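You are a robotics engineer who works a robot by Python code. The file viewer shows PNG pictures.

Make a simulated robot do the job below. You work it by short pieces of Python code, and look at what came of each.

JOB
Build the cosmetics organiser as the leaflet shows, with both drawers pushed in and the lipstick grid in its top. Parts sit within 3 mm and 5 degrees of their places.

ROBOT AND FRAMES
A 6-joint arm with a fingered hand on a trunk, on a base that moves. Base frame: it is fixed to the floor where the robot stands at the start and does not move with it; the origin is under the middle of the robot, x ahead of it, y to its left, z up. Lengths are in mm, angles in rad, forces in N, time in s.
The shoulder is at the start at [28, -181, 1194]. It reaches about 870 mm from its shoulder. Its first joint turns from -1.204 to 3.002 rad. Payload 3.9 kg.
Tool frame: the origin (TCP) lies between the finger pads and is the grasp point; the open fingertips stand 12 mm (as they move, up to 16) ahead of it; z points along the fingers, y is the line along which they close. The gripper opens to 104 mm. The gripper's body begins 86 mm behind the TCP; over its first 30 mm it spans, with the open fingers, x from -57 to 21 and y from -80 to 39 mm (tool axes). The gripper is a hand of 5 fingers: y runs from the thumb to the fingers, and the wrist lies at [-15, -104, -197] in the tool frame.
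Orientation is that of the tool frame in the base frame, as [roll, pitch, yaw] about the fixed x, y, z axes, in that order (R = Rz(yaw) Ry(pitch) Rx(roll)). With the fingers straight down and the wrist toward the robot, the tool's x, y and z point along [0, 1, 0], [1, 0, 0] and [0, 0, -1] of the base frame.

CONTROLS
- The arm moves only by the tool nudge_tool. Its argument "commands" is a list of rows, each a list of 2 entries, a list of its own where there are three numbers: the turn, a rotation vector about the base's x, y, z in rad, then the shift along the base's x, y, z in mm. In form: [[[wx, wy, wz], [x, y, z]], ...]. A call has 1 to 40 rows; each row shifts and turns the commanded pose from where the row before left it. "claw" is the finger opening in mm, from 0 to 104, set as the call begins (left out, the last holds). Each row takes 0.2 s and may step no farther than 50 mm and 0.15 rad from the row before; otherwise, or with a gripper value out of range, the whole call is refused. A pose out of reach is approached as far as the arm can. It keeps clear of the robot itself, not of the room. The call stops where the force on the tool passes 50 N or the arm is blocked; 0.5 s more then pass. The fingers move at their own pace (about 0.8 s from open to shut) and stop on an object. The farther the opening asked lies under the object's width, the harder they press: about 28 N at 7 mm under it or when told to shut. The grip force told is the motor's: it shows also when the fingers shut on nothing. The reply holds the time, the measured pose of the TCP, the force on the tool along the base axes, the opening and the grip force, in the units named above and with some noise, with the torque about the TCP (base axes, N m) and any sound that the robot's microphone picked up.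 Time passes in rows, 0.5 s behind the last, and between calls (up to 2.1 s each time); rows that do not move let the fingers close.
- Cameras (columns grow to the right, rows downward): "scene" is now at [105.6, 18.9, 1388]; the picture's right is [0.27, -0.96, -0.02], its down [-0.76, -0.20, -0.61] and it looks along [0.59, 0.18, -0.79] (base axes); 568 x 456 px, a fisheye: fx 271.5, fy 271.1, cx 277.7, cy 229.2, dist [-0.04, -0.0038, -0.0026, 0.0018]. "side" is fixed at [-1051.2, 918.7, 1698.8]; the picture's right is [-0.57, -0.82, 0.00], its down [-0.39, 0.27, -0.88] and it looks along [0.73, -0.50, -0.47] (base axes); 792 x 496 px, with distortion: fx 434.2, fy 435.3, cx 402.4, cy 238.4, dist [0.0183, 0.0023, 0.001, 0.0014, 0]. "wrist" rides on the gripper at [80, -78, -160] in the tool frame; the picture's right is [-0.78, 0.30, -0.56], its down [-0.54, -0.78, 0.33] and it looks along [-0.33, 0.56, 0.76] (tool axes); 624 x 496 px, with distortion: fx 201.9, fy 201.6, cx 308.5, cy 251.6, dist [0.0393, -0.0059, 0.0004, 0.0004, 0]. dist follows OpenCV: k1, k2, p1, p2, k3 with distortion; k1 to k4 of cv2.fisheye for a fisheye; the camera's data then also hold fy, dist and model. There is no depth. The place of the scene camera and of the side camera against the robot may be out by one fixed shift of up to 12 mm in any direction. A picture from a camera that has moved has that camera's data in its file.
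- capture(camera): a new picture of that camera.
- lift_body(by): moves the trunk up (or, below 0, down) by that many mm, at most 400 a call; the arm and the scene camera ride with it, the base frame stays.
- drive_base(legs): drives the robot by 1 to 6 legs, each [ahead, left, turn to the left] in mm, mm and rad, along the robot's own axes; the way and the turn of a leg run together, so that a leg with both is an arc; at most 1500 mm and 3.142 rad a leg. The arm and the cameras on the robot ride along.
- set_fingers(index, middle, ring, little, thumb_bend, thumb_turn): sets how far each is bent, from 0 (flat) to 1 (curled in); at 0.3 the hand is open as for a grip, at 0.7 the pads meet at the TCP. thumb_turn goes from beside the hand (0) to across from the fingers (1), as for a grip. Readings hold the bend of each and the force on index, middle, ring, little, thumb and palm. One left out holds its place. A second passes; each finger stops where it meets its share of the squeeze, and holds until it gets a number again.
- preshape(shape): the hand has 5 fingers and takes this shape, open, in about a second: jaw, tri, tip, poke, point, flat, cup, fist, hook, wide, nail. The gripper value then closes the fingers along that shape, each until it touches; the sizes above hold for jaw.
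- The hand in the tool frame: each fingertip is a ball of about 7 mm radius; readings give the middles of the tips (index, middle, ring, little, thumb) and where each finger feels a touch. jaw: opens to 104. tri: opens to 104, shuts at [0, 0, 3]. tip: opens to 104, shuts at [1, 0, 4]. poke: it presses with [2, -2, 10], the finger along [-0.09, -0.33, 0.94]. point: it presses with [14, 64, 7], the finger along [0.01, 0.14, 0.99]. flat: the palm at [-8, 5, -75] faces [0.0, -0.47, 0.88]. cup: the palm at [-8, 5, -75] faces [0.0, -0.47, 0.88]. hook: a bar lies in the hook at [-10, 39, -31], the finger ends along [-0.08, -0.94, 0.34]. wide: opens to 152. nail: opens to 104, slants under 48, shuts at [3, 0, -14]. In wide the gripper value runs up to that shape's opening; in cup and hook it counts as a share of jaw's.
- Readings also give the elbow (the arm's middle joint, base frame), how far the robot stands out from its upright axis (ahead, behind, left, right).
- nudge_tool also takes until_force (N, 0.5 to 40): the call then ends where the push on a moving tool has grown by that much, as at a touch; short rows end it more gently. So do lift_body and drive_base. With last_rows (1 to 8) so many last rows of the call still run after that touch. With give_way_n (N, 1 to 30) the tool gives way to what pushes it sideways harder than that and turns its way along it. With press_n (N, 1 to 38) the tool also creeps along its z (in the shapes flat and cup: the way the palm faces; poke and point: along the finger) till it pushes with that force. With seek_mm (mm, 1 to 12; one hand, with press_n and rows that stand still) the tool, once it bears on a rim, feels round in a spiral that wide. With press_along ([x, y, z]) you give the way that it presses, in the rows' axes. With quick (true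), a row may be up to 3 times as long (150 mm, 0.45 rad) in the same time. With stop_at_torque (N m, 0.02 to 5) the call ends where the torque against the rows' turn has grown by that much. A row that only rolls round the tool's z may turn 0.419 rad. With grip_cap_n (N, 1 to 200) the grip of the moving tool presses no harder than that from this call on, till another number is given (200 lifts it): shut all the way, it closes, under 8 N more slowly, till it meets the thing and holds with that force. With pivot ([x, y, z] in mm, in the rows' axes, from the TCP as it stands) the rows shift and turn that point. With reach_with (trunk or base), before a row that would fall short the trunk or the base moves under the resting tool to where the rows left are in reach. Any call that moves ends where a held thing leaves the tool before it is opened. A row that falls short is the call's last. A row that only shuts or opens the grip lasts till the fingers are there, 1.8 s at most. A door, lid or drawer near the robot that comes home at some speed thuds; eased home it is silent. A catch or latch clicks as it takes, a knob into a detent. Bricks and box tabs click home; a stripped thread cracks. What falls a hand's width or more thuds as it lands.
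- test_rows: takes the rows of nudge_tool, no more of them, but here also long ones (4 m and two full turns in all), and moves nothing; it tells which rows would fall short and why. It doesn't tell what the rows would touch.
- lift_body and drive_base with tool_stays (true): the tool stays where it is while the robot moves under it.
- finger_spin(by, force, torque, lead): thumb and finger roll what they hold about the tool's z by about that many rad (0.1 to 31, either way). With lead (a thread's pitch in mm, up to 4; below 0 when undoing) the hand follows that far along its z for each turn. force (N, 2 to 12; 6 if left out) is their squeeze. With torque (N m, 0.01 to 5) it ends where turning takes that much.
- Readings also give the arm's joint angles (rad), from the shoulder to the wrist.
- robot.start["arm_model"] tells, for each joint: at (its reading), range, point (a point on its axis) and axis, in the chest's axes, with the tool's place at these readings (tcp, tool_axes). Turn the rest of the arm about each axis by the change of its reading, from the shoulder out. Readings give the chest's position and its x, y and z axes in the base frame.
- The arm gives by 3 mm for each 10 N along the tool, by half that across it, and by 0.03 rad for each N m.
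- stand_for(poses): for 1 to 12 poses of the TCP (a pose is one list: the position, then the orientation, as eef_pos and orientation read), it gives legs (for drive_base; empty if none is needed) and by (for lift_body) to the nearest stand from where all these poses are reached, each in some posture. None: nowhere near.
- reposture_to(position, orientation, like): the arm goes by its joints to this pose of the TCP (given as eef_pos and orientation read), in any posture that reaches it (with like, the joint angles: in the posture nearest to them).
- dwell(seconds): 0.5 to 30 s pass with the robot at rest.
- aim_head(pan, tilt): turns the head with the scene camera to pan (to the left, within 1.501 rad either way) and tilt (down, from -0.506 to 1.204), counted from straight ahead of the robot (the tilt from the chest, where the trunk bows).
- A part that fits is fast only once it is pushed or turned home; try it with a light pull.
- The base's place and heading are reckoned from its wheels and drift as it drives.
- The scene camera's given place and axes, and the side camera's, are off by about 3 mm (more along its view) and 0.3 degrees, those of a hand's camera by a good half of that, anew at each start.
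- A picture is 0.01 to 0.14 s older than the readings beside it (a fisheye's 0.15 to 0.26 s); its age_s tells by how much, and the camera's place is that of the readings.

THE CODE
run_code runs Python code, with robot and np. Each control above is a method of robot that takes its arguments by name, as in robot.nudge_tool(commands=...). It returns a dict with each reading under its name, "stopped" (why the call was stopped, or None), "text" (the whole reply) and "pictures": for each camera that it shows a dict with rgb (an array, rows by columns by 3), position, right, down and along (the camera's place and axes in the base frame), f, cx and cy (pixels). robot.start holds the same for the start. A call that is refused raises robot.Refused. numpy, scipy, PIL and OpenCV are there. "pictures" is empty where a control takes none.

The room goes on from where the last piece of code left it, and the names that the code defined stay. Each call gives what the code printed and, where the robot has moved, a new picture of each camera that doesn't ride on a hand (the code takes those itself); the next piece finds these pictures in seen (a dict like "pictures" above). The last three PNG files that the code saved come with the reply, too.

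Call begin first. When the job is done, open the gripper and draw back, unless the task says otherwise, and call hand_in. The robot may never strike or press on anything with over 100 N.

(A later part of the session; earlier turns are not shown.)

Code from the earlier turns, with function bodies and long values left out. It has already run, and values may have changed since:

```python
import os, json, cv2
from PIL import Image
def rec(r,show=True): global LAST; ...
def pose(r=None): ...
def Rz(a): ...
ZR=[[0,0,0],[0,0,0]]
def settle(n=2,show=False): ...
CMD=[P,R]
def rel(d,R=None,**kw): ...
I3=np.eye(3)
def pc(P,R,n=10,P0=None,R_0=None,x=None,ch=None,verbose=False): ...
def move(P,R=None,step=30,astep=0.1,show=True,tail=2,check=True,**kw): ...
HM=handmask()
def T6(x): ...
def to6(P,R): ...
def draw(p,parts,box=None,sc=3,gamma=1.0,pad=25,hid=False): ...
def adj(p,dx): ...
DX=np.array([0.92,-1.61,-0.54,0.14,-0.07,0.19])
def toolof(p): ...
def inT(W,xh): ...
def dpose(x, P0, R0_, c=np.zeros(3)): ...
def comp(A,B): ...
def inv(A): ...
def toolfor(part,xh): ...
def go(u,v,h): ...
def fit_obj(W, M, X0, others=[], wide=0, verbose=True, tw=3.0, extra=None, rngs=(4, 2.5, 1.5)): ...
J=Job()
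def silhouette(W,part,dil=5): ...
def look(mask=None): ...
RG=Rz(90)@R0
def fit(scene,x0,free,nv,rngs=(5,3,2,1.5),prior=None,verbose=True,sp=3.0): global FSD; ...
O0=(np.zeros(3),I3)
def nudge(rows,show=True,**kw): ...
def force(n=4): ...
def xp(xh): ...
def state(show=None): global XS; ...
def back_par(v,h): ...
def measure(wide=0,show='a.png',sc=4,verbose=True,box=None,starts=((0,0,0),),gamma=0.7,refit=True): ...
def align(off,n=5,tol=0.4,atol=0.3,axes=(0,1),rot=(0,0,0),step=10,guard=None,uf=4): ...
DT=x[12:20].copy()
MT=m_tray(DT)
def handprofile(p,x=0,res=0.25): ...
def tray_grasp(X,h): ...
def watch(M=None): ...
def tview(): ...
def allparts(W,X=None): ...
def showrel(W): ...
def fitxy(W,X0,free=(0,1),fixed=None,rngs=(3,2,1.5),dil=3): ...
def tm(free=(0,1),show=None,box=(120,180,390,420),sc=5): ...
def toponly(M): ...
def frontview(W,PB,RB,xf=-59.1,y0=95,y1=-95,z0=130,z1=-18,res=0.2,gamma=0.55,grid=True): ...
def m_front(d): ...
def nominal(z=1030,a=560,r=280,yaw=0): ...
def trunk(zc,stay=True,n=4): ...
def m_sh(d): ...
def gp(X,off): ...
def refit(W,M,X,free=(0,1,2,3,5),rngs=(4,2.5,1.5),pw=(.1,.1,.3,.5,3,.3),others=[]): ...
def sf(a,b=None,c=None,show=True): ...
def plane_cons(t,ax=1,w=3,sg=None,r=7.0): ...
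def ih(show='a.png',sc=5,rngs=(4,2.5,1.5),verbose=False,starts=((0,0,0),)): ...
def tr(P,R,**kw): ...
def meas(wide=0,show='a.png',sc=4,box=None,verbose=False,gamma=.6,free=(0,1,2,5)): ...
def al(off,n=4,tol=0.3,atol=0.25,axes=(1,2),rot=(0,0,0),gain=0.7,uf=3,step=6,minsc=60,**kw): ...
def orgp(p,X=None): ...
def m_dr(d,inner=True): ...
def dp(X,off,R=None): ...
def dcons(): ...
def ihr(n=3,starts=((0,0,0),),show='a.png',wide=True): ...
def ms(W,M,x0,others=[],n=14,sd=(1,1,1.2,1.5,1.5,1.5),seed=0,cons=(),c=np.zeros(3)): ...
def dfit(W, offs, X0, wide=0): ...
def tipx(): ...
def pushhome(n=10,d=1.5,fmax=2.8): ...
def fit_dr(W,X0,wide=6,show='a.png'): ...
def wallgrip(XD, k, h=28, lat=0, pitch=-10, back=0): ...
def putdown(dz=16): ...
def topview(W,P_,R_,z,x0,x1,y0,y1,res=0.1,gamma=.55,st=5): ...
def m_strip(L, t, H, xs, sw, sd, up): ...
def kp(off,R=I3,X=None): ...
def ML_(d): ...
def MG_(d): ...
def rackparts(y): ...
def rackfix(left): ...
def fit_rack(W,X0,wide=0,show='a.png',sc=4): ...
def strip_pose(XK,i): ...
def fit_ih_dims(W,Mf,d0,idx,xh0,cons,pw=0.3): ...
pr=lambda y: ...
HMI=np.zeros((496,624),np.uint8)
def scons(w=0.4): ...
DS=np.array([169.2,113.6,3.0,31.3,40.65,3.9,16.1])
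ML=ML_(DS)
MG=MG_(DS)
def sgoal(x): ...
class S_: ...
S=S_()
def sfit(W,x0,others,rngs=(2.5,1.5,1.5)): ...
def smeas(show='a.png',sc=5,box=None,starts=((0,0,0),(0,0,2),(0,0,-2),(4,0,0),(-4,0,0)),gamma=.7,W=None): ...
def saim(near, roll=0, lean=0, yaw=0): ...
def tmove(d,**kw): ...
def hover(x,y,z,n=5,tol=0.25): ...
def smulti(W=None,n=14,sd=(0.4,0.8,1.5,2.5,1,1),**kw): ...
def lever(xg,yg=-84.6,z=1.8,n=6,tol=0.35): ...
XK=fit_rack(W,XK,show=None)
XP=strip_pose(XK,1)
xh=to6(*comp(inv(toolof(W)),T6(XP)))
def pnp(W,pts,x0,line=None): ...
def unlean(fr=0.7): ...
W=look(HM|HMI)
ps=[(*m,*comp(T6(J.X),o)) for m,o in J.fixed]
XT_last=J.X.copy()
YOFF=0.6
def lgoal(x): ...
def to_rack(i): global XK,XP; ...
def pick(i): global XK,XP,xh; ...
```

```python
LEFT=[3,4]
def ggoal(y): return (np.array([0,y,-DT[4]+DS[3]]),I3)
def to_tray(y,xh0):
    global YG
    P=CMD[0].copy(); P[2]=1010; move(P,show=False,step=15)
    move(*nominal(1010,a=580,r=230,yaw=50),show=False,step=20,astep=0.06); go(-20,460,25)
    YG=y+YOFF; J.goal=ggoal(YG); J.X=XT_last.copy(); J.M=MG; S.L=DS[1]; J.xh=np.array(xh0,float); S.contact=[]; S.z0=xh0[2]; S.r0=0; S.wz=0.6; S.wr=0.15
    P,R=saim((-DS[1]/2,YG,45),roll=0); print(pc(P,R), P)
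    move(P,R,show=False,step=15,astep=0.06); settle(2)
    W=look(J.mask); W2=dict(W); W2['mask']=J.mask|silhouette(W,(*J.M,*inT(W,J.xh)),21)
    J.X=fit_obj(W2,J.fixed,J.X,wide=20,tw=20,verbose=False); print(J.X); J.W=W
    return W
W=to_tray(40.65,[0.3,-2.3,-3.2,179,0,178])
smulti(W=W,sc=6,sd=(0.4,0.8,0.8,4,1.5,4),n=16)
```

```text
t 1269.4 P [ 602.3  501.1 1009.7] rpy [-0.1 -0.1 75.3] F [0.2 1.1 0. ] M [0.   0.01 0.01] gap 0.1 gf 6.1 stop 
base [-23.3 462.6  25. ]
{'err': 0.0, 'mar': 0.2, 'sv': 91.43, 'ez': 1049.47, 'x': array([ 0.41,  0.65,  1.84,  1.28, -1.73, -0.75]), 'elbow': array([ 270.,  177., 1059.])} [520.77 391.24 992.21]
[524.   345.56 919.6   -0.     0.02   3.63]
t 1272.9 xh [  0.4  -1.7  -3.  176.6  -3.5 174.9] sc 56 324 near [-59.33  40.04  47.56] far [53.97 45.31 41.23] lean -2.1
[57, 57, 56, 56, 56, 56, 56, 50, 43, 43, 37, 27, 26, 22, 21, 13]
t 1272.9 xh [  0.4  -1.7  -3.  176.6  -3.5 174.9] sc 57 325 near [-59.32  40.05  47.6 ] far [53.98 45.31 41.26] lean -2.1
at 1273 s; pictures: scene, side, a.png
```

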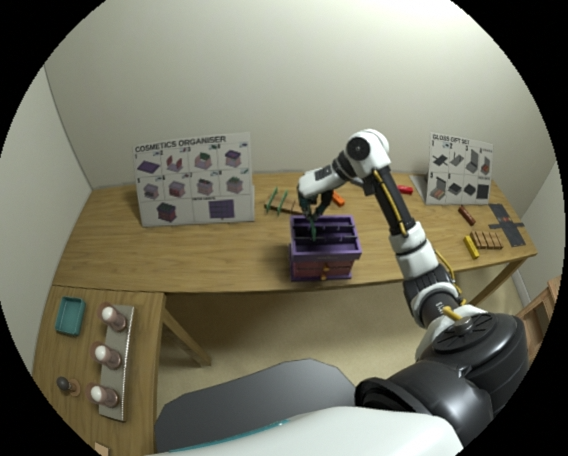

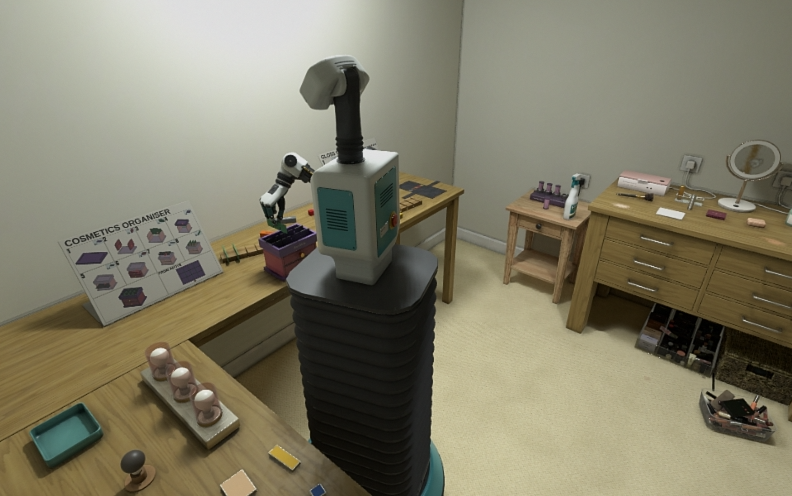

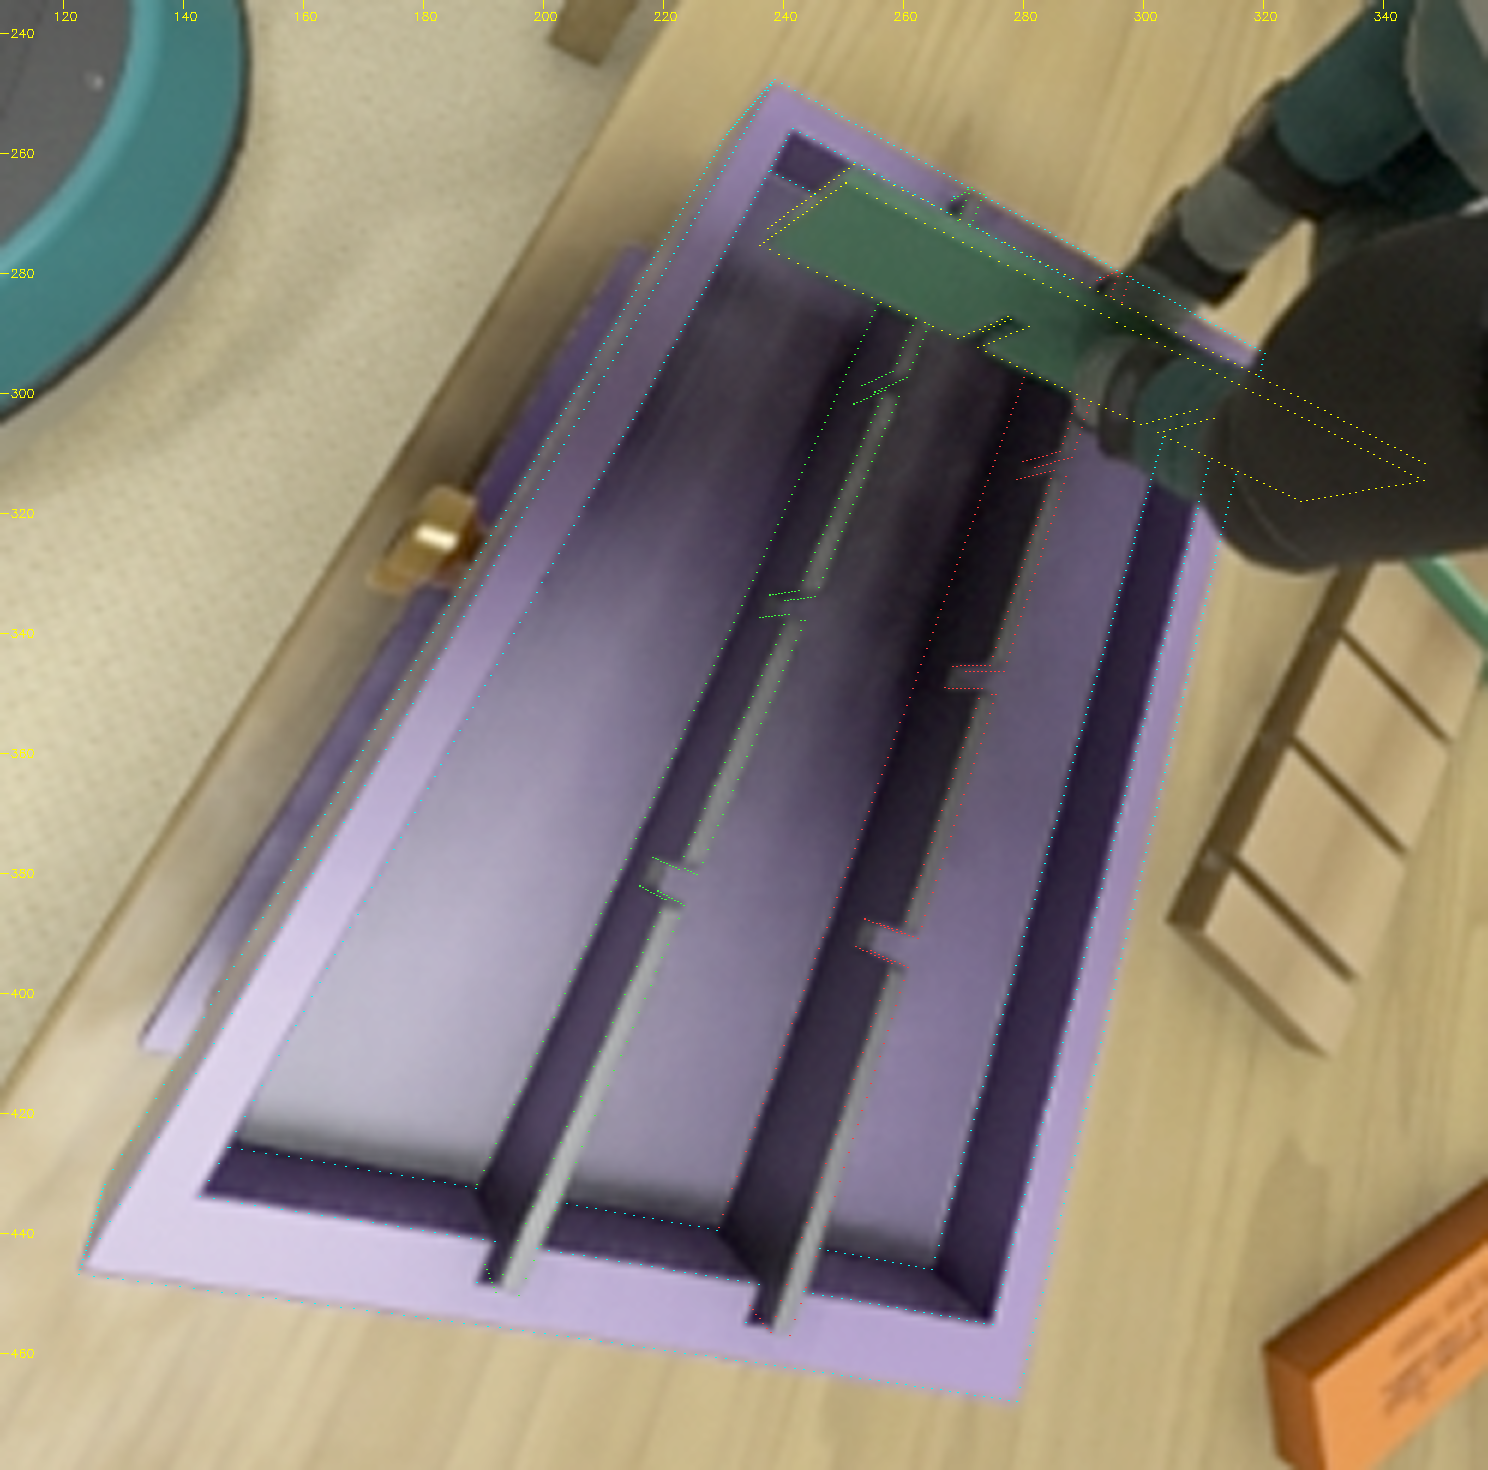

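```python
ZT=DS[3]-DT[4]; print(ZT)
def gprint():
    F=S.p+S.r@[-DT[5],0,-DS[3]]; K=S.p+S.r@[DT[5],0,-DS[3]]; S.F,S.K=F,K
    print('   front slot',(F-[-DT[5],YG,0]).round(2),'rear slot',(K-[DT[5],YG,0]).round(2),'F',force())
def gm(**kw):
    kw.setdefault('show',None); smeas(**kw); gprint()
BX=(205,240,345,345)
S.r0=-2
move(*saim((-DS[1]/2+3,YG-5,16),roll=0),show=False,step=8,astep=0.04,until_force=3); gm()
move(*saim((-DS[1]/2+3,YG-5,11.5),roll=0),show=False,step=3,astep=0.04,until_force=3); gm()
tmove((0,0,-3),step=1,until_force=2.5); gm()
tmove((0,0,-1.5),step=1,until_force=2.5); gm(show='a.png',box=BX,sc=9)
```

```text
7.905105671794825
t 1274.7 xh [  0.2  -1.6  -2.9 176.5  -3.  175.1] sc 56 345 near [-52.95  35.59  15.13] far [60.65 36.   15.81] lean -0.1
   front slot [ 3.85 -5.52 15.35] rear slot [ 3.85 -5.38 15.58] F [ 0.22  0.04 -0.4 ]
t 1276.6 xh [  0.2  -1.7  -3.  176.6  -3.9 174.7] sc 57 344 near [-53.33  36.36  12.56] far [60.27 36.71 11.4 ] lean 0.0
   front slot [ 3.47 -4.77 12.18] rear slot [ 3.47 -4.66 11.79] F [-0.34 -0.11  0.7 ]
t 1278.7 xh [ -0.   -1.3  -2.7 176.4  -2.7 175.5] sc 60 345 near [-52.33  36.42   8.66] far [61.26 35.03  9.92] lean -0.1
   front slot [ 4.47 -5.29  9.08] rear slot [ 4.46 -5.76  9.5 ] F [ 0.41 -0.75 -0.4 ]
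t 1280.6 xh [ -0.2  -1.1  -2.7 176.2  -3.7 176. ] sc 62 330 near [-53.42  37.41   9.19] far [60.15 35.22  7.74] lean -0.3
   front slot [ 3.37 -4.57  8.71] rear slot [ 3.36 -5.31  8.22] F [0.18 0.26 1.8 ]
at 1282 s; pictures: scene, side, a.png
```

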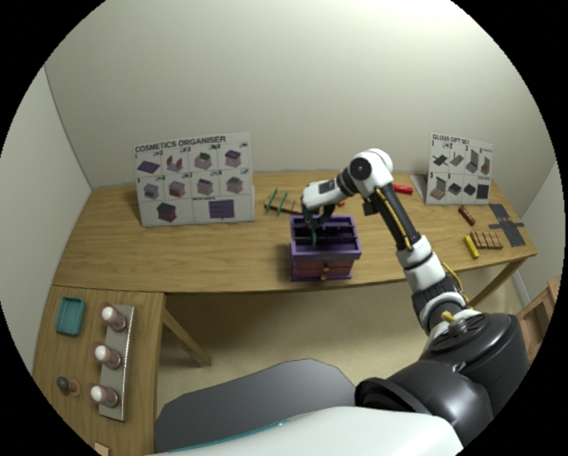

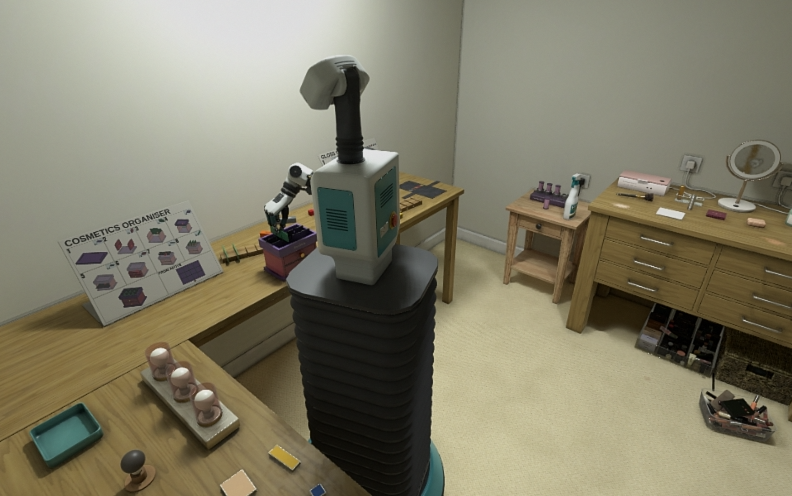

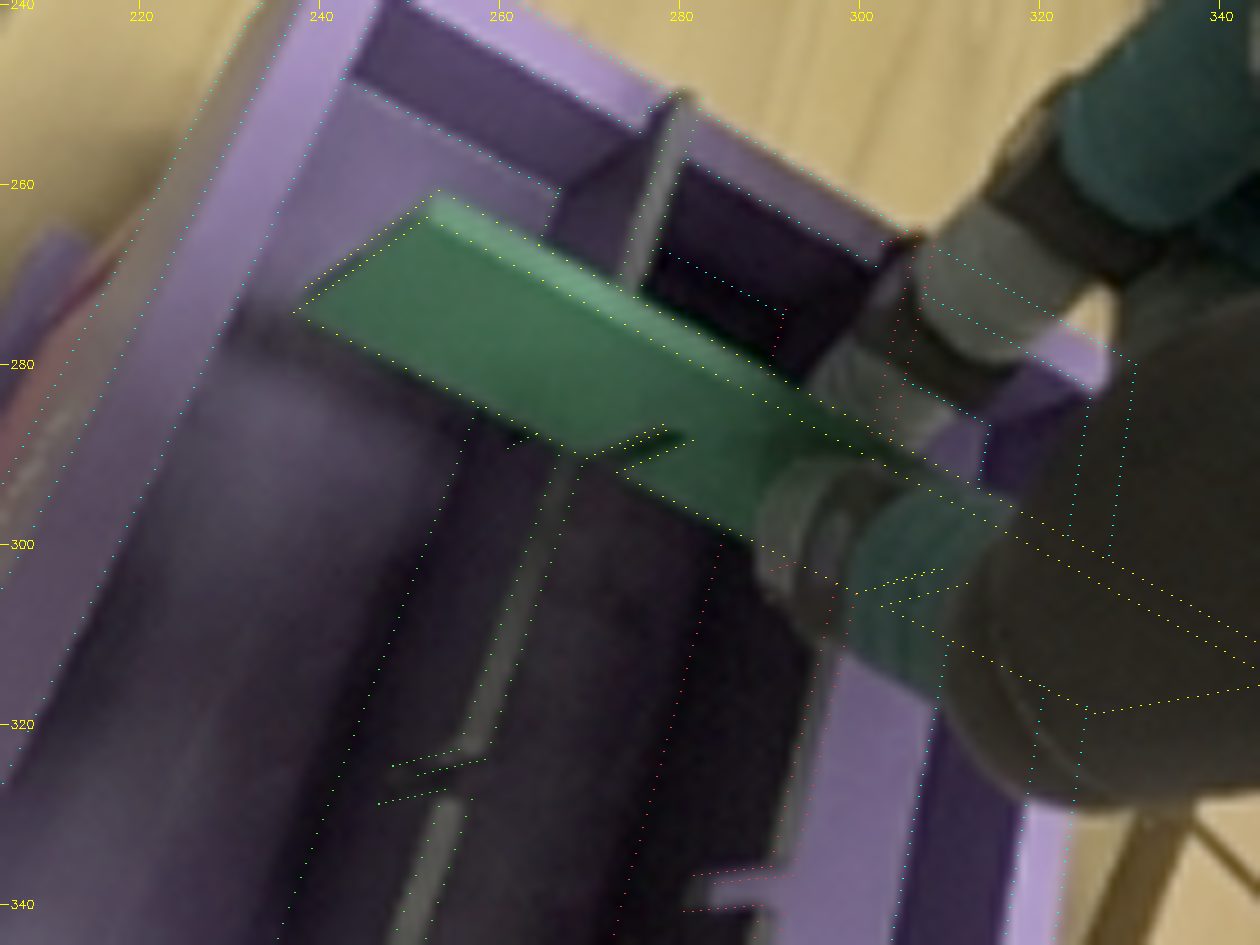

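```python
def calib():
    S.contact=[((-DT[5],0,-DS[3]),2,ZT+0.1),((DT[5],0,-DS[3]),2,ZT+0.1)]; S.wz=0.1; S.wr=0.02
    gm(); S.contact=[]; S.z0=J.xh[2]; S.r0=J.xh[4]; S.wz=1.5; S.wr=0.8
calib()
def galign(z,n=5,tx=0.3,ty=0.35,dx=0,dy=0):
    for i in range(n):
        c=(S.F+S.K)/2; e=np.array([dx,YG+dy,z])-c; yaw=np.degrees(np.arctan2(S.r[1,0],S.r[0,0]))
        if abs(e[0])<tx and abs(e[1])<ty and abs(e[2])<0.9 and abs(yaw)<0.8: return True
        Pt,Rt=T6(J.X); cw=Pt+Rt@c; dR=Rz(-yaw*0.7) if abs(yaw)>0.5 else I3
        r=move(cw+dR@(CMD[0]-cw)+Rt@(e*0.8),dR@CMD[1],step=2,astep=0.02,show=False,until_force=3)
        if r['stopped']: print('STOP')
        gm()
    return False
tmove((0,0,2.5)); gm()
print(galign(ZT+1.7)); gm(show='a.png',box=BX,sc=9)
```

```text
Traceback (most recent call last):
  File "code216", line 6, in gm
    kw.setdefault('show',None); smeas(**kw); gprint()
                                ~~~~~^^^^^^
  File "code183", line 12, in smeas
    if W is None: W=look(J.mask)
                    ~~~~^^^^^^^^
  File "code51", line 3, in look
    W=cap(); P,R=toolof(W); W['position']=W['position']+(CMD[0]-P); CMD[1]=R
  File "code24", line 21, in cap
    q=calib(q)
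TypeError: calib() takes 0 positional arguments but 1 was given
at 1282 s; pictures: none, as the robot has not moved
```

```python
import linecache,re
def calib(q):
    q['f32']=cv2.GaussianBlur(q['rgb'].astype(np.float32),(0,0),0.5)
    return adj(q,DX)
def restcal():
    S.contact=[((-DT[5],0,-DS[3]),2,ZT+0.1),((DT[5],0,-DS[3]),2,ZT+0.1)]; S.wz=0.1; S.wr=0.02
    gm(); S.contact=[]; S.z0=J.xh[2]; S.r0=J.xh[4]; S.wz=1.5; S.wr=0.8
restcal()
def galign(z,n=5,tx=0.3,ty=0.35,dx=0,dy=0):
    for i in range(n):
        c=(S.F+S.K)/2; e=np.array([dx,YG+dy,z])-c; yaw=np.degrees(np.arctan2(S.r[1,0],S.r[0,0]))
        if abs(e[0])<tx and abs(e[1])<ty and abs(e[2])<0.9 and abs(yaw)<0.8: return True
        Pt,Rt=T6(J.X); cw=Pt+Rt@c; dR=Rz(-yaw*0.7) if abs(yaw)>0.5 else I3
        r=move(cw+dR@(CMD[0]-cw)+Rt@(e*0.8),dR@CMD[1],step=2,astep=0.02,show=False,until_force=3)
        if r['stopped']: print('STOP')
        gm()
    return False
tmove((0,0,2.5)); gm()
print(galign(ZT+1.7)); gm(show='a.png',box=BX,sc=9)
```

```text
t 1281.5 xh [ -0.2  -0.9  -2.3 176.2  -3.1 176.3] sc 62 330 near [-53.02  37.91   8.09] far [60.55 35.05  7.92] lean -0.2
   front slot [ 3.77 -4.28  8.03] rear slot [ 3.76 -5.25  7.97] F [-0.04  0.22  2.  ]
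t 1283.4 xh [  0.   -0.4  -2.3 173.6  -2.7 177.1] sc 58 352 near [-52.53  36.52   8.85] far [60.98 32.03  9.92] lean -2.7
   front slot [ 4.24 -6.21  9.2 ] rear slot [ 4.21 -7.74  9.57] F [-0.07  0.12 -0.2 ]
t 1285.9 xh [  0.   -0.6  -2.3 173.7  -2.9 177.2] sc 54 339 near [-57.37  41.37   9.92] far [56.21 39.38  9.58] lean -2.7
   front slot [-0.58 -0.54  9.81] rear slot [-0.58 -1.21  9.69] F [0.28 0.23 0.4 ]
t 1287.6 xh [ -0.3  -0.8  -2.3 173.6  -3.1 176.3] sc 56 337 near [-55.83  40.42  10.37] far [57.75 42.59  9.68] lean -2.7
   front slot [ 0.96 -0.11 10.14] rear slot [0.95 0.62 9.91] F [-0.06 -0.19 -0.3 ]
t 1289.3 xh [ -0.3  -0.7  -2.3 173.5  -2.9 176.3] sc 58 340 near [-56.7   40.45   8.72] far [56.9  40.48  9.06] lean -2.8
   front slot [ 0.1  -0.79  8.83] rear slot [ 0.1  -0.78  8.95] F [-0.24 -0.45  0.  ]
t 1291.2 xh [ -0.6  -1.6  -2.3 174.   -2.6 174.5] sc 60 345 near [-56.32  38.32   8.97] far [57.22 41.93 10.05] lean -2.4
   front slot [ 0.46 -1.73  9.33] rear slot [ 0.44 -0.51  9.7 ] F [-0.11  0.34  0.3 ]
t 1293.1 xh [ -0.7  -1.3  -2.3 174.7  -2.9 174.5] sc 60 342 near [-56.39  41.86   9.18] far [57.21 43.05  9.59] lean -1.6
   front slot [0.41 1.   9.31] rear slot [0.41 1.41 9.45] F [ 0.34 -0.62  0.4 ]
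False
t 1294.0 xh [ -0.7  -1.3  -2.3 174.6  -2.9 174.5] sc 59 332 near [-56.45  41.63   9.03] far [57.14 42.93  9.41] lean -1.6
   front slot [0.35 0.81 9.16] rear slot [0.35 1.25 9.29] F [ 0.18  0.26 -0.7 ]
at 1295 s; pictures: scene, side, a.png
```

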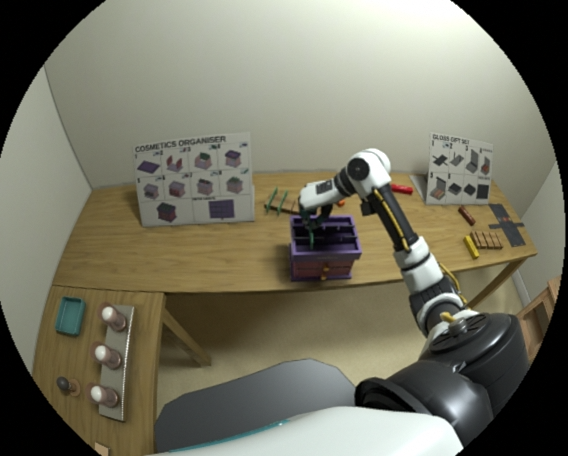

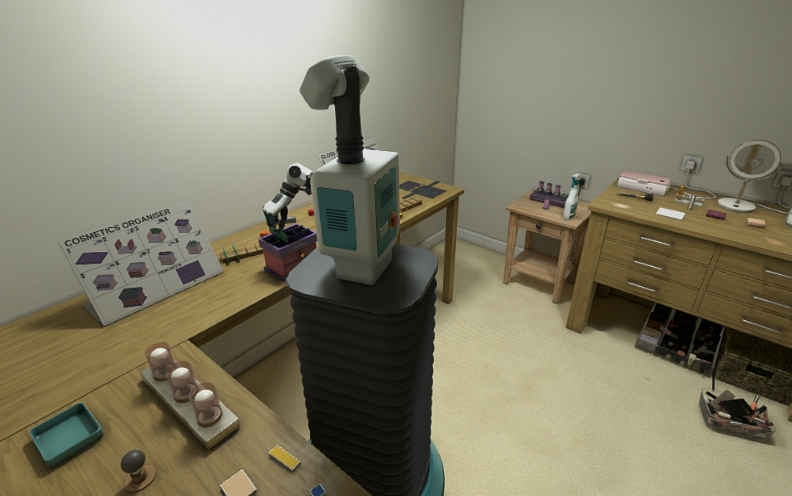

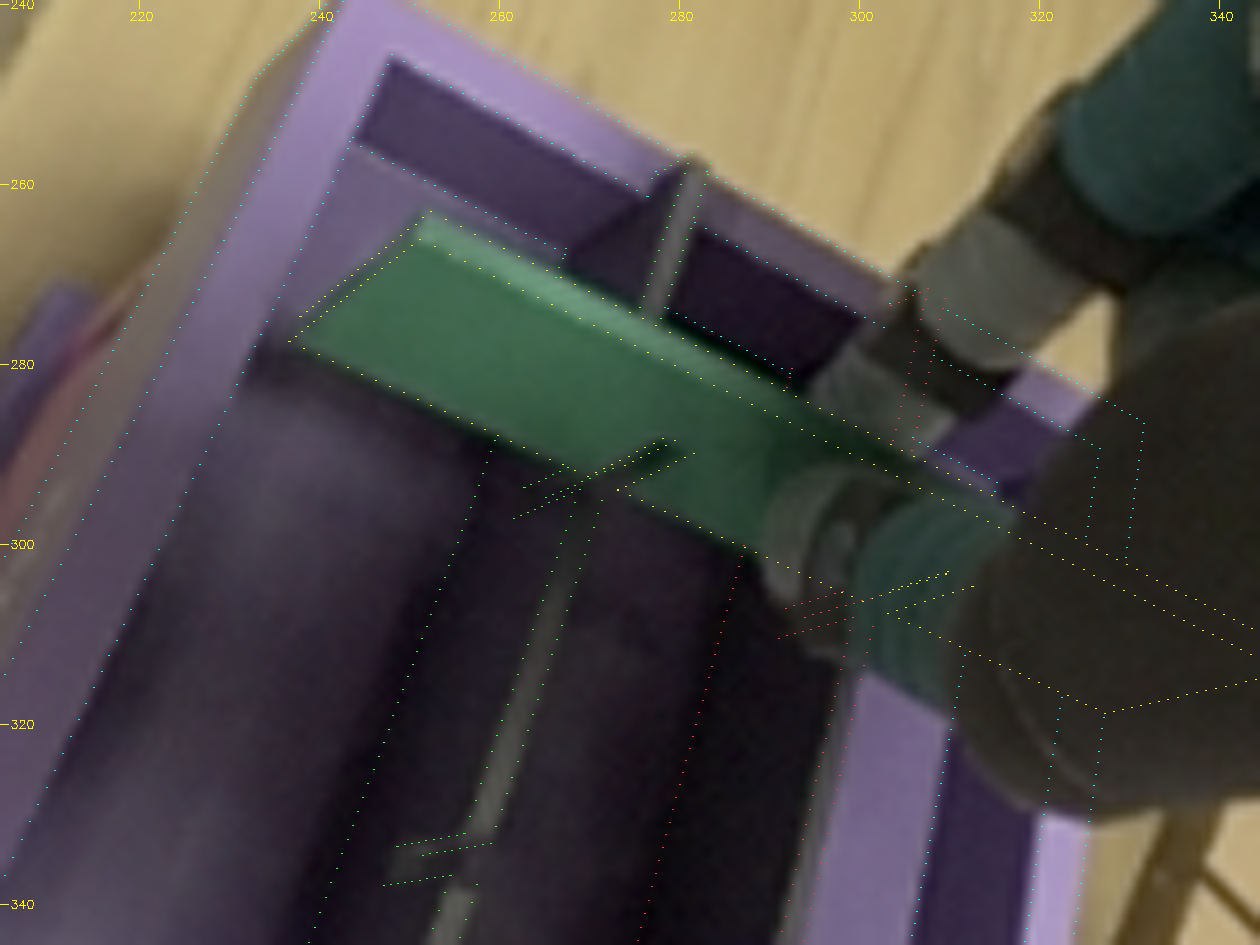

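```python
tmove((-0.35,-0.8,0)); gm()
tmove((0,0,-4),step=1,until_force=2.5); gm(show='a.png',box=BX,sc=9)
```

```text
t 1295.7 xh [ -0.4  -1.1  -2.3 174.3  -2.6 175.4] sc 55 333 near [-57.56  42.1    9.14] far [56.04 41.45 10.04] lean -2.0
   front slot [-0.76  0.64  9.44] rear slot [-0.76  0.41  9.75] F [-0.28 -0.23 -0.5 ]
t 1298.0 xh [ -0.4  -1.   -2.3 174.3  -2.6 175.4] sc 54 337 near [-56.67  42.29   5.43] far [56.92 41.75  6.4 ] lean -1.9
   front slot [0.12 0.86 5.75] rear slot [0.12 0.68 6.08] F [-0.68  0.51  0.5 ]
at 1299 s; pictures: scene, side, a.png
```

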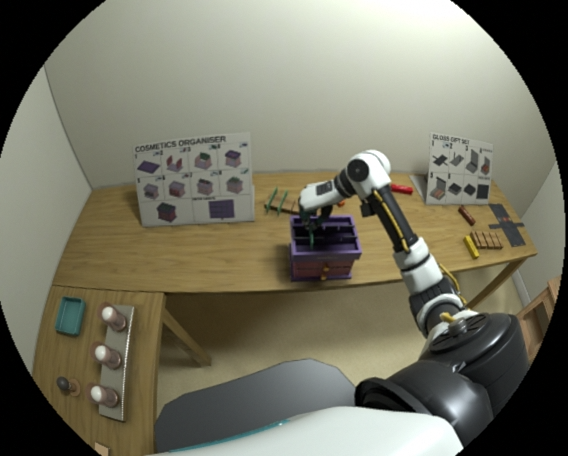

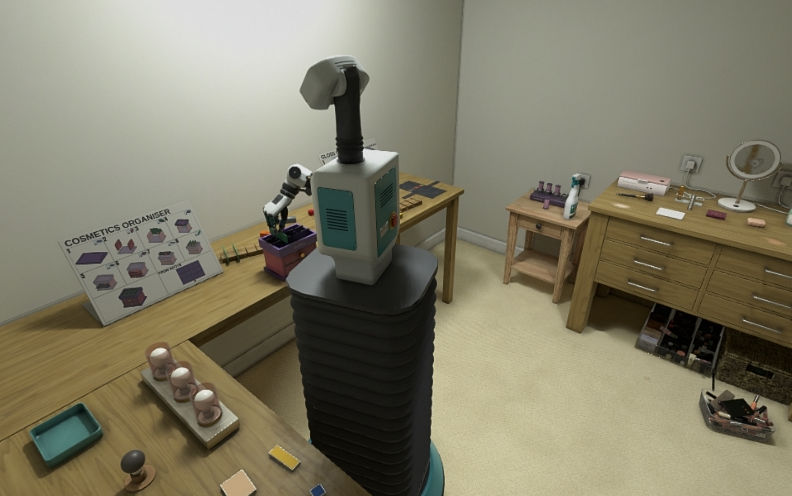

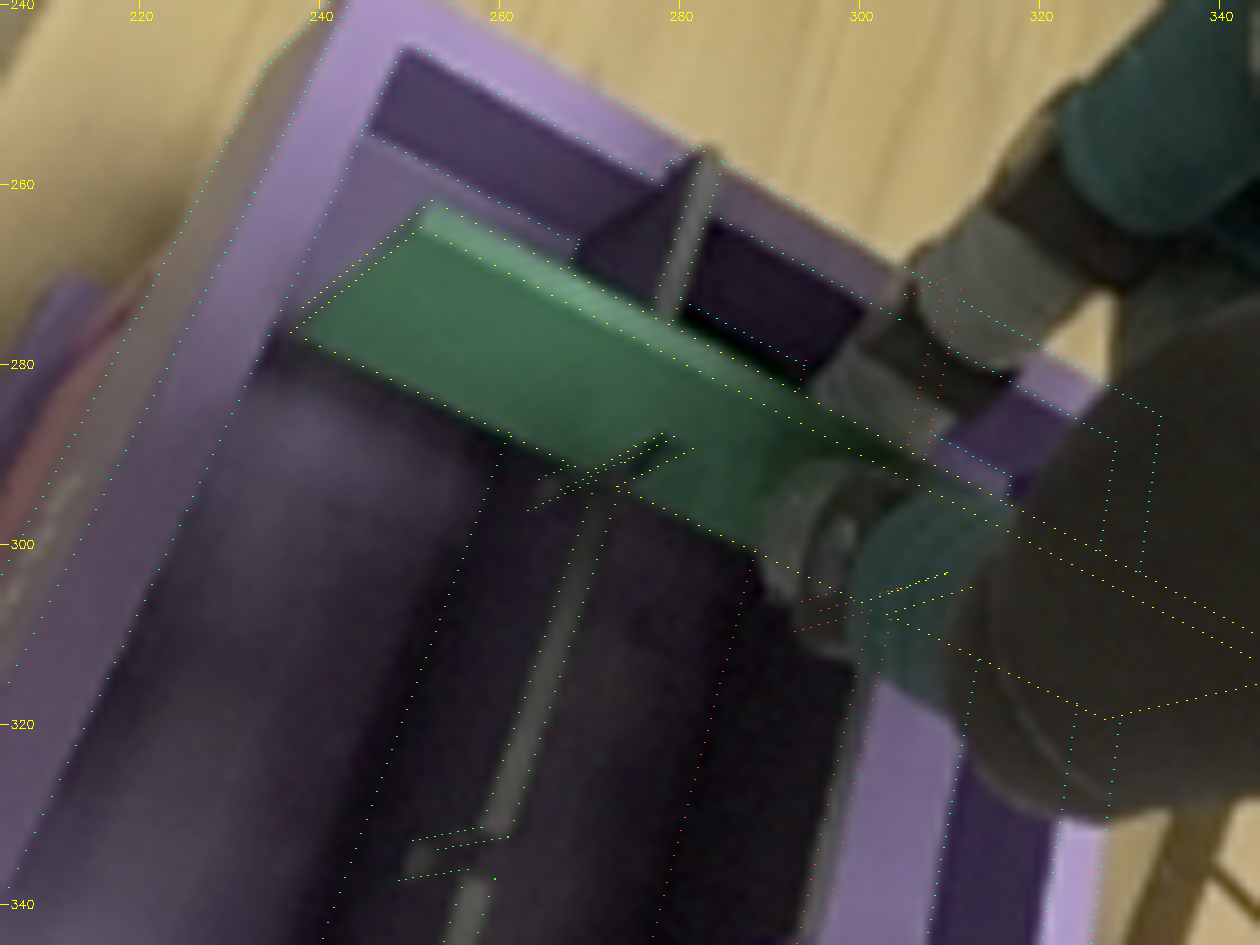

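```python
def gprint():
    F=S.p+S.r@[-DT[5],0,-DS[3]]; K=S.p+S.r@[DT[5],0,-DS[3]]; S.F,S.K=F,K
    S.Fm=F+S.r[:,2]*16.1; S.Km=K+S.r[:,2]*16.1
    print('   front slot',(F-[-DT[5],YG,0]).round(2),'rear slot',(K-[DT[5],YG,0]).round(2),'mid y',round(S.Fm[1]-YG,2),round(S.Km[1]-YG,2),'F',force())
tmove((0,-0.7,-3),step=1.2,until_force=2.5); gm()
tmove((0,0,-5),step=1.2,until_force=2.5); gm(show='a.png',box=BX,sc=9)
```

```text
t 1300.1 xh [ -0.4  -1.   -2.3 174.5  -2.8 175.3] sc 54 351 near [-57.87  41.57   2.09] far [55.73 41.3   2.54] lean -1.8
   front slot [-1.07  0.23  2.24] rear slot [-1.07  0.14  2.39] mid y 0.74 0.64 F [ 0.03  0.1  -0.6 ]
t 1302.6 xh [ -0.5  -1.   -2.3 174.6  -3.  175.2] sc 52 349 near [-57.72  41.08  -3.25] far [55.88 41.06 -3.2 ] lean -1.7
   front slot [-0.92 -0.18 -3.23] rear slot [-0.92 -0.19 -3.22] mid y 0.3 0.29 F [ 0.29  0.64 -0.4 ]
at 1304 s; pictures: scene, side, a.png
```

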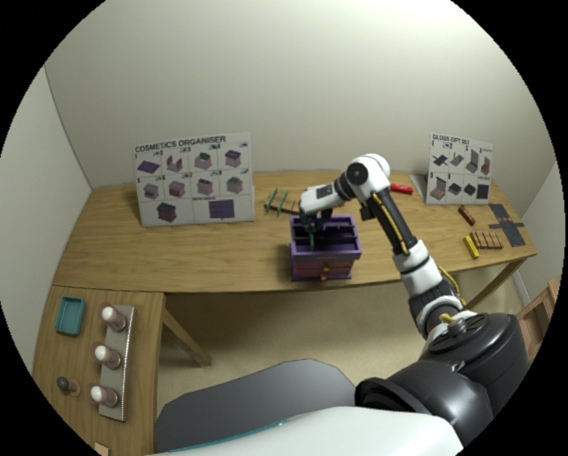

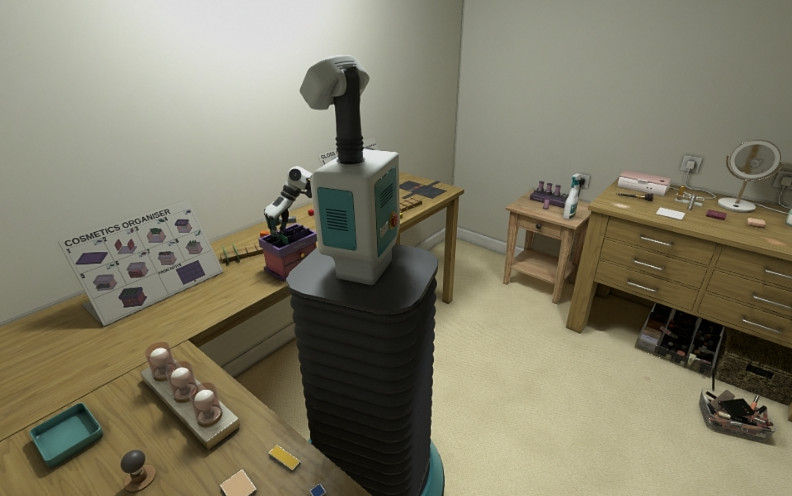

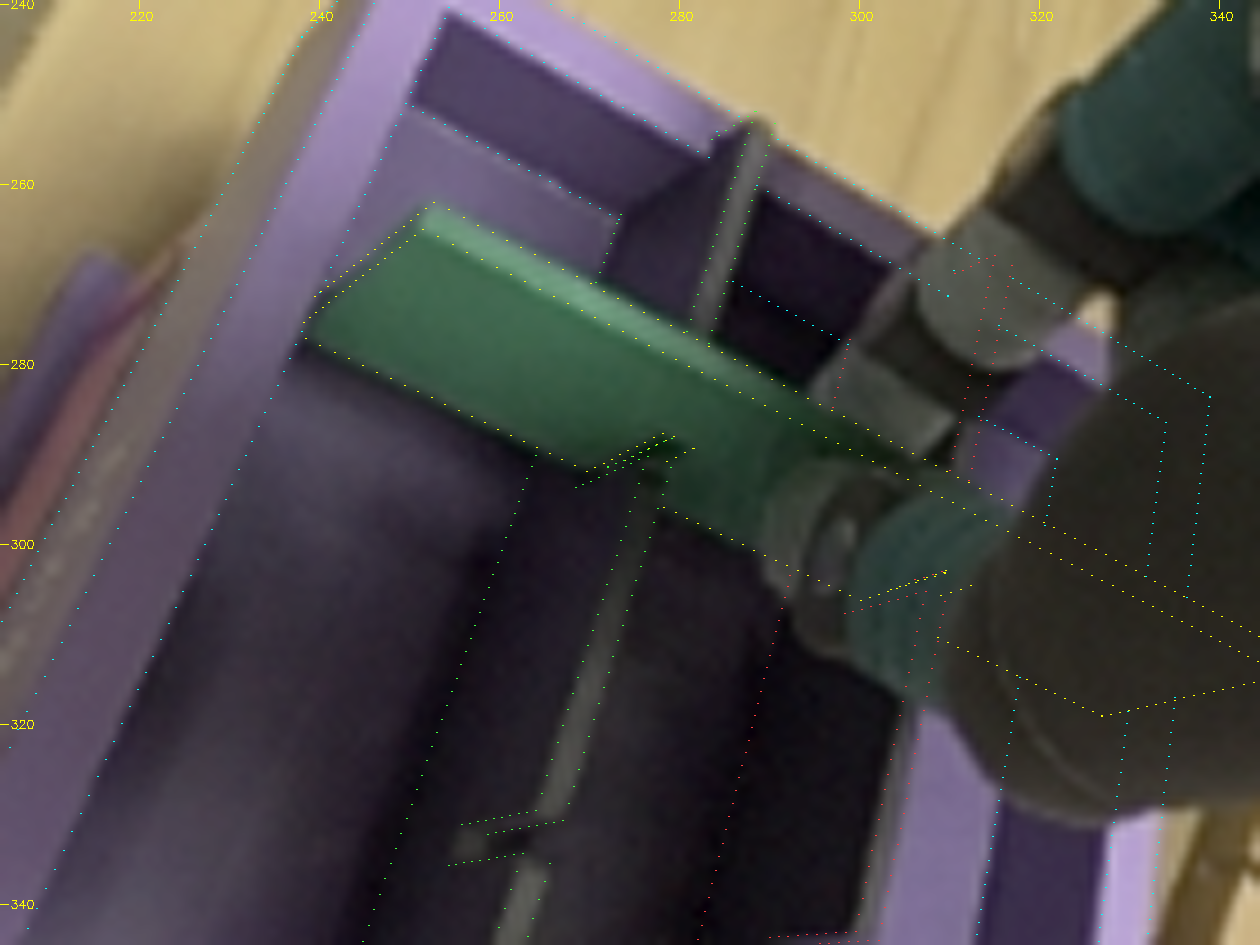

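```python
tmove((0.6,-0.1,-3),step=1.2,until_force=2.5); gm()
tmove((0,0,-5),step=1.0,until_force=2.5); gm(show='a.png',box=BX,sc=9)
```

```text
t 1304.7 xh [ -0.5  -1.1  -2.3 174.5  -2.7 175.7] sc 54 340 near [-56.55  40.94  -5.67] far [57.04 39.86 -5.15] lean -1.8
   front slot [ 0.24 -0.66 -5.5 ] rear slot [ 0.24 -1.03 -5.32] mid y -0.16 -0.53 F [-0.3  0.4 -0.1]
t 1307.2 xh [ -0.7  -1.   -2.3 174.3  -3.  174.7] sc 48 308 near [-56.59  40.49  -9.59] far [57.01 41.29 -9.6 ] lean -2.2
   front slot [ 0.21 -0.5  -9.59] rear slot [ 0.21 -0.23 -9.6 ] mid y 0.11 0.39 F [ 0.14  0.48 -0.8 ]
at 1308 s; pictures: scene, side, a.png
```

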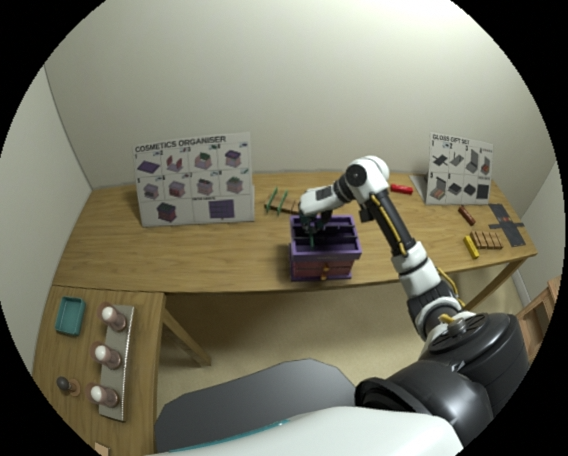

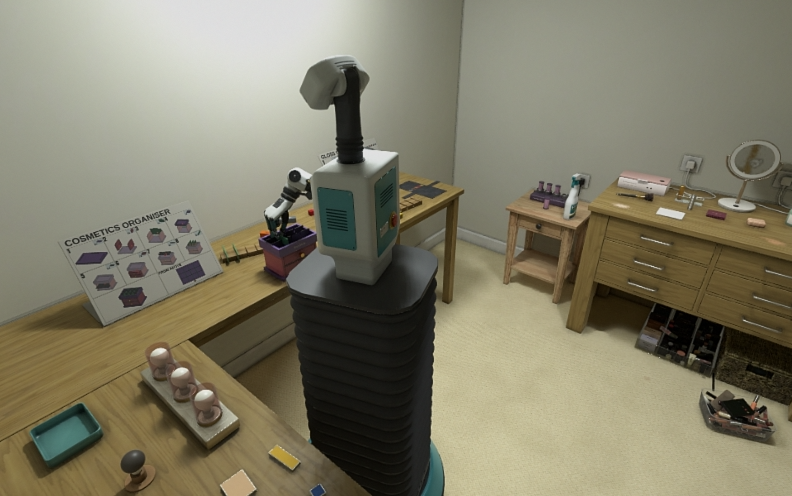

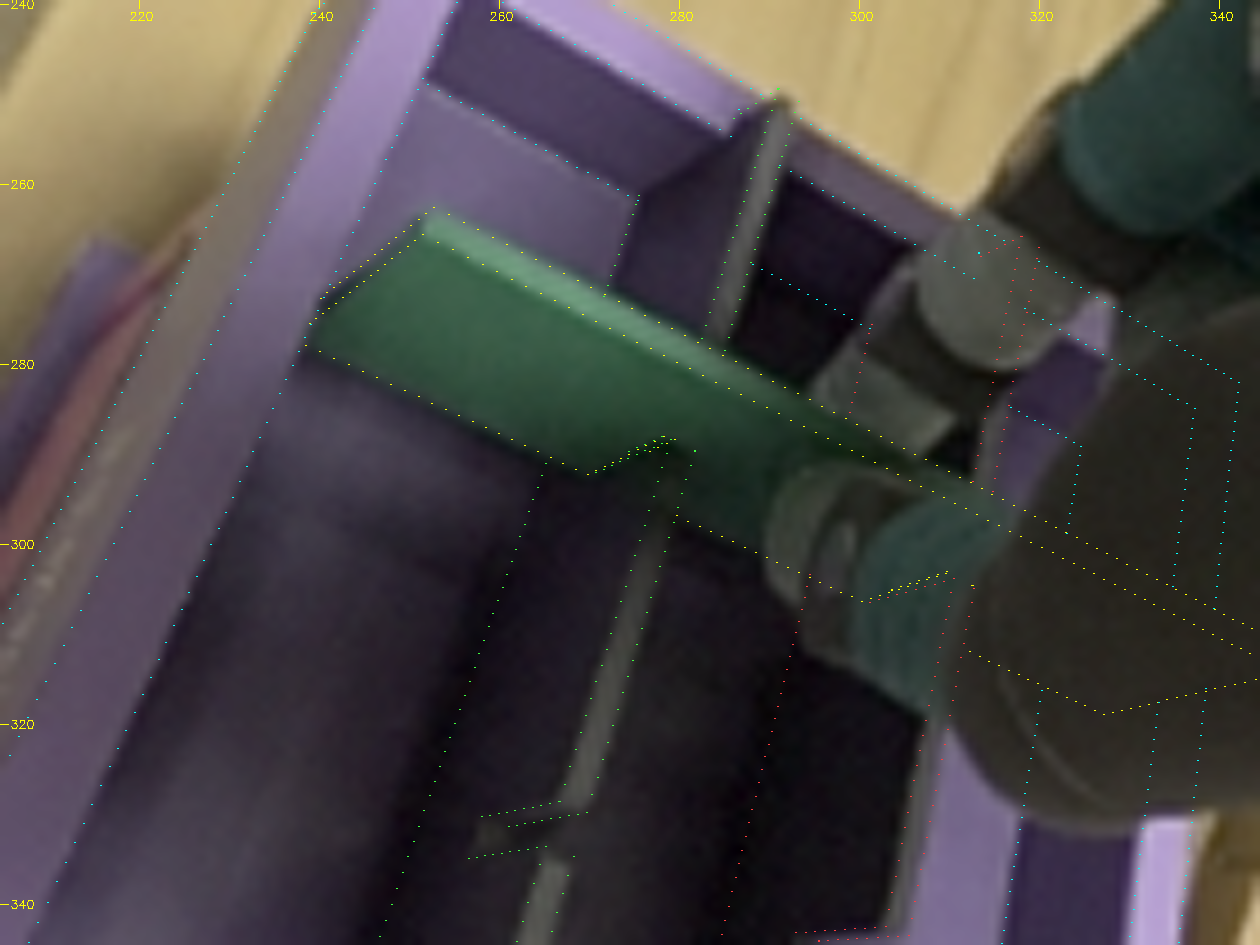

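```python
tmove((0,-0.2,-6),step=1.2,until_force=2.5); gm()
zb=(S.F[2]+S.K[2])/2
tmove((0,-0.2,-23.4-zb-0.5),step=1.2,until_force=2.5); gm(show='a.png',box=BX,sc=9)
```

```text
t 1309.9 xh [ -0.4  -0.9  -2.3 174.3  -3.  174.8] sc 34 315 near [-57.26  39.96 -16.33] far [ 56.34  40.62 -16.18] lean -2.0
   front slot [ -0.46  -1.08 -16.28] rear slot [ -0.46  -0.85 -16.23] mid y -0.53 -0.3 F [ 0.67  0.85 -0.2 ]
t 1312.8 xh [ -0.6  -0.9  -2.3 174.5  -3.1 175.2] sc 36 299 near [-56.29  40.51 -23.61] far [ 57.31  40.45 -23.74] lean -1.8
   front slot [  0.51  -0.76 -23.65] rear slot [  0.51  -0.78 -23.7 ] mid y -0.25 -0.27 F [ 0.17 -0.47  0.5 ]
at 1314 s; pictures: scene, side, a.png
```

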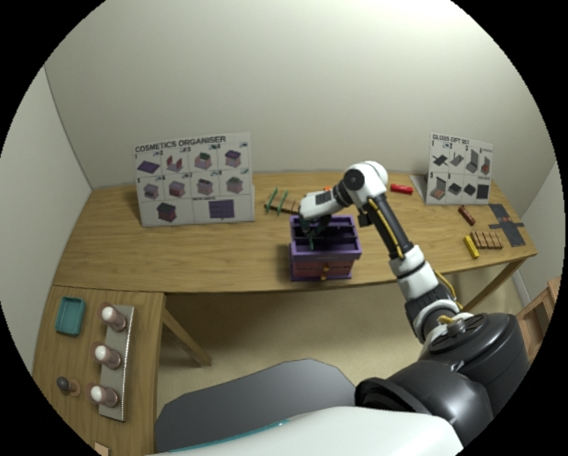

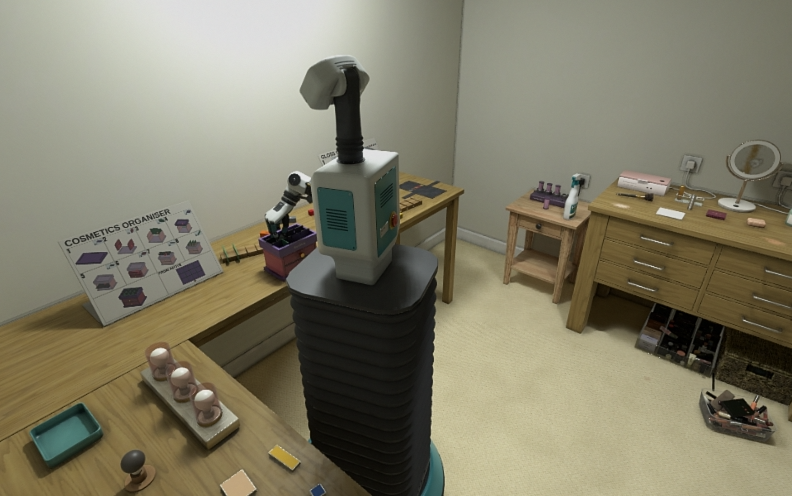

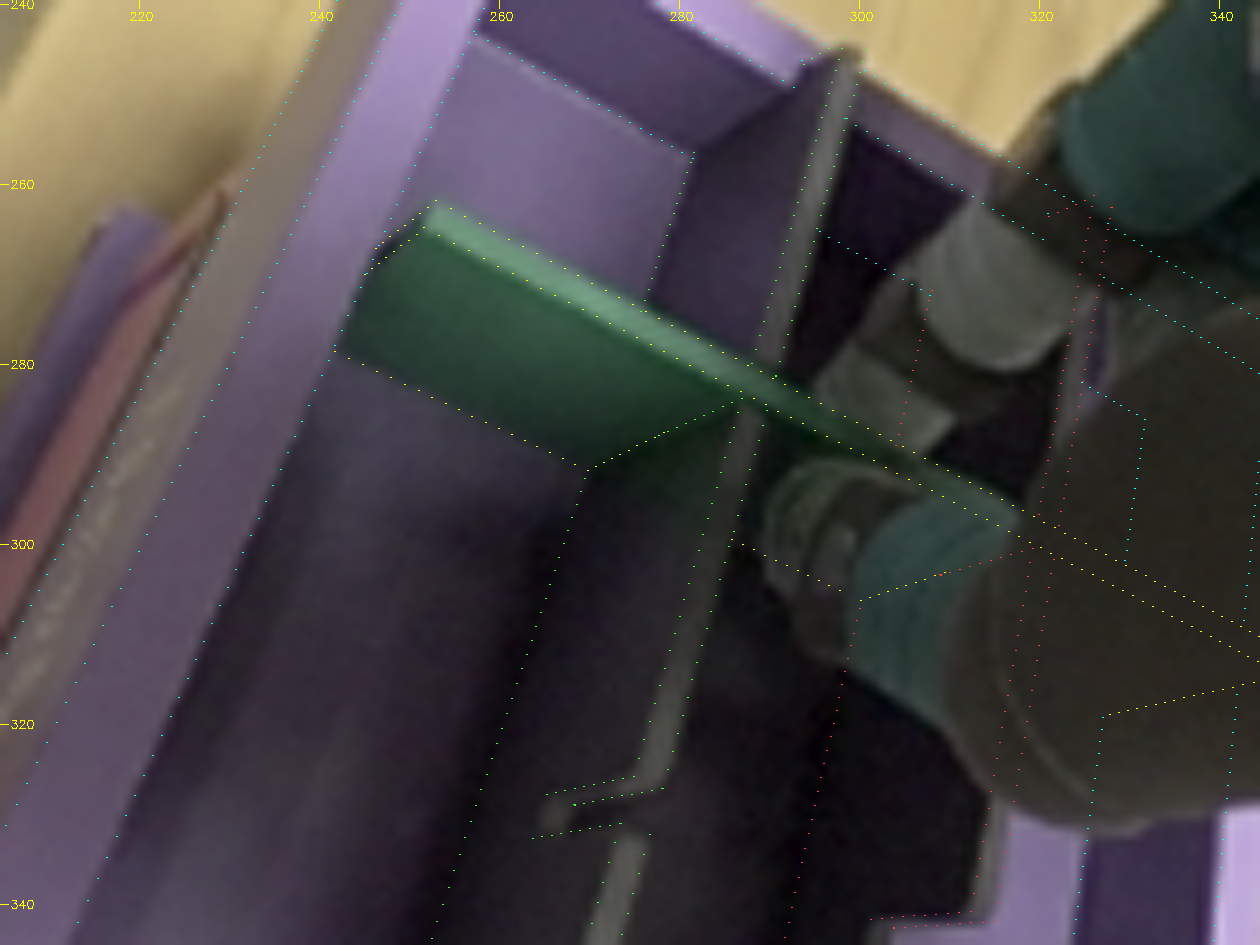

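```python
def finish_green():
    global XT_last
    tmove((0,0,-0.8),step=0.8,until_force=2.5); print(force())
    r=nudge([ZR]*5,False,claw=16); print(force())
    r=rel((0,0,40),step=8,show=False,until_force=4); print(r['stopped'])
    move(*toolfor(comp(T6(J.X),(np.array([30,YG+15,55.]),I3)),np.array([0,0,0,180,0,180.])),show=False,step=10); settle(2)
    W=look(HM|HMI); J.fixed=J.fixed+[(MG,J.goal)]
    J.X=fit(lambda x,k:(W,[(*m,*comp(T6(x),o)) for m,o in J.fixed]),J.X,range(6),1,rngs=(3,2,1.5),prior=lambda y:np.r_[0*y[:3],y[3:5]*8,0],sp=2,verbose=False); print(J.X)
    ps=[(*m,*comp(T6(J.X),o)) for m,o in J.fixed]; XT_last=J.X.copy()
    Image.fromarray(draw(W,ps,sc=6,gamma=.7,pad=12)).save('a.png')
finish_green()
```

```text
[-0.56 -0.15  0.7 ]
[ 0.12 -0.66  0.3 ]
None
[523.86 346.59 920.6    0.02   0.03   3.67]
at 1322 s; pictures: scene, side, a.png
```

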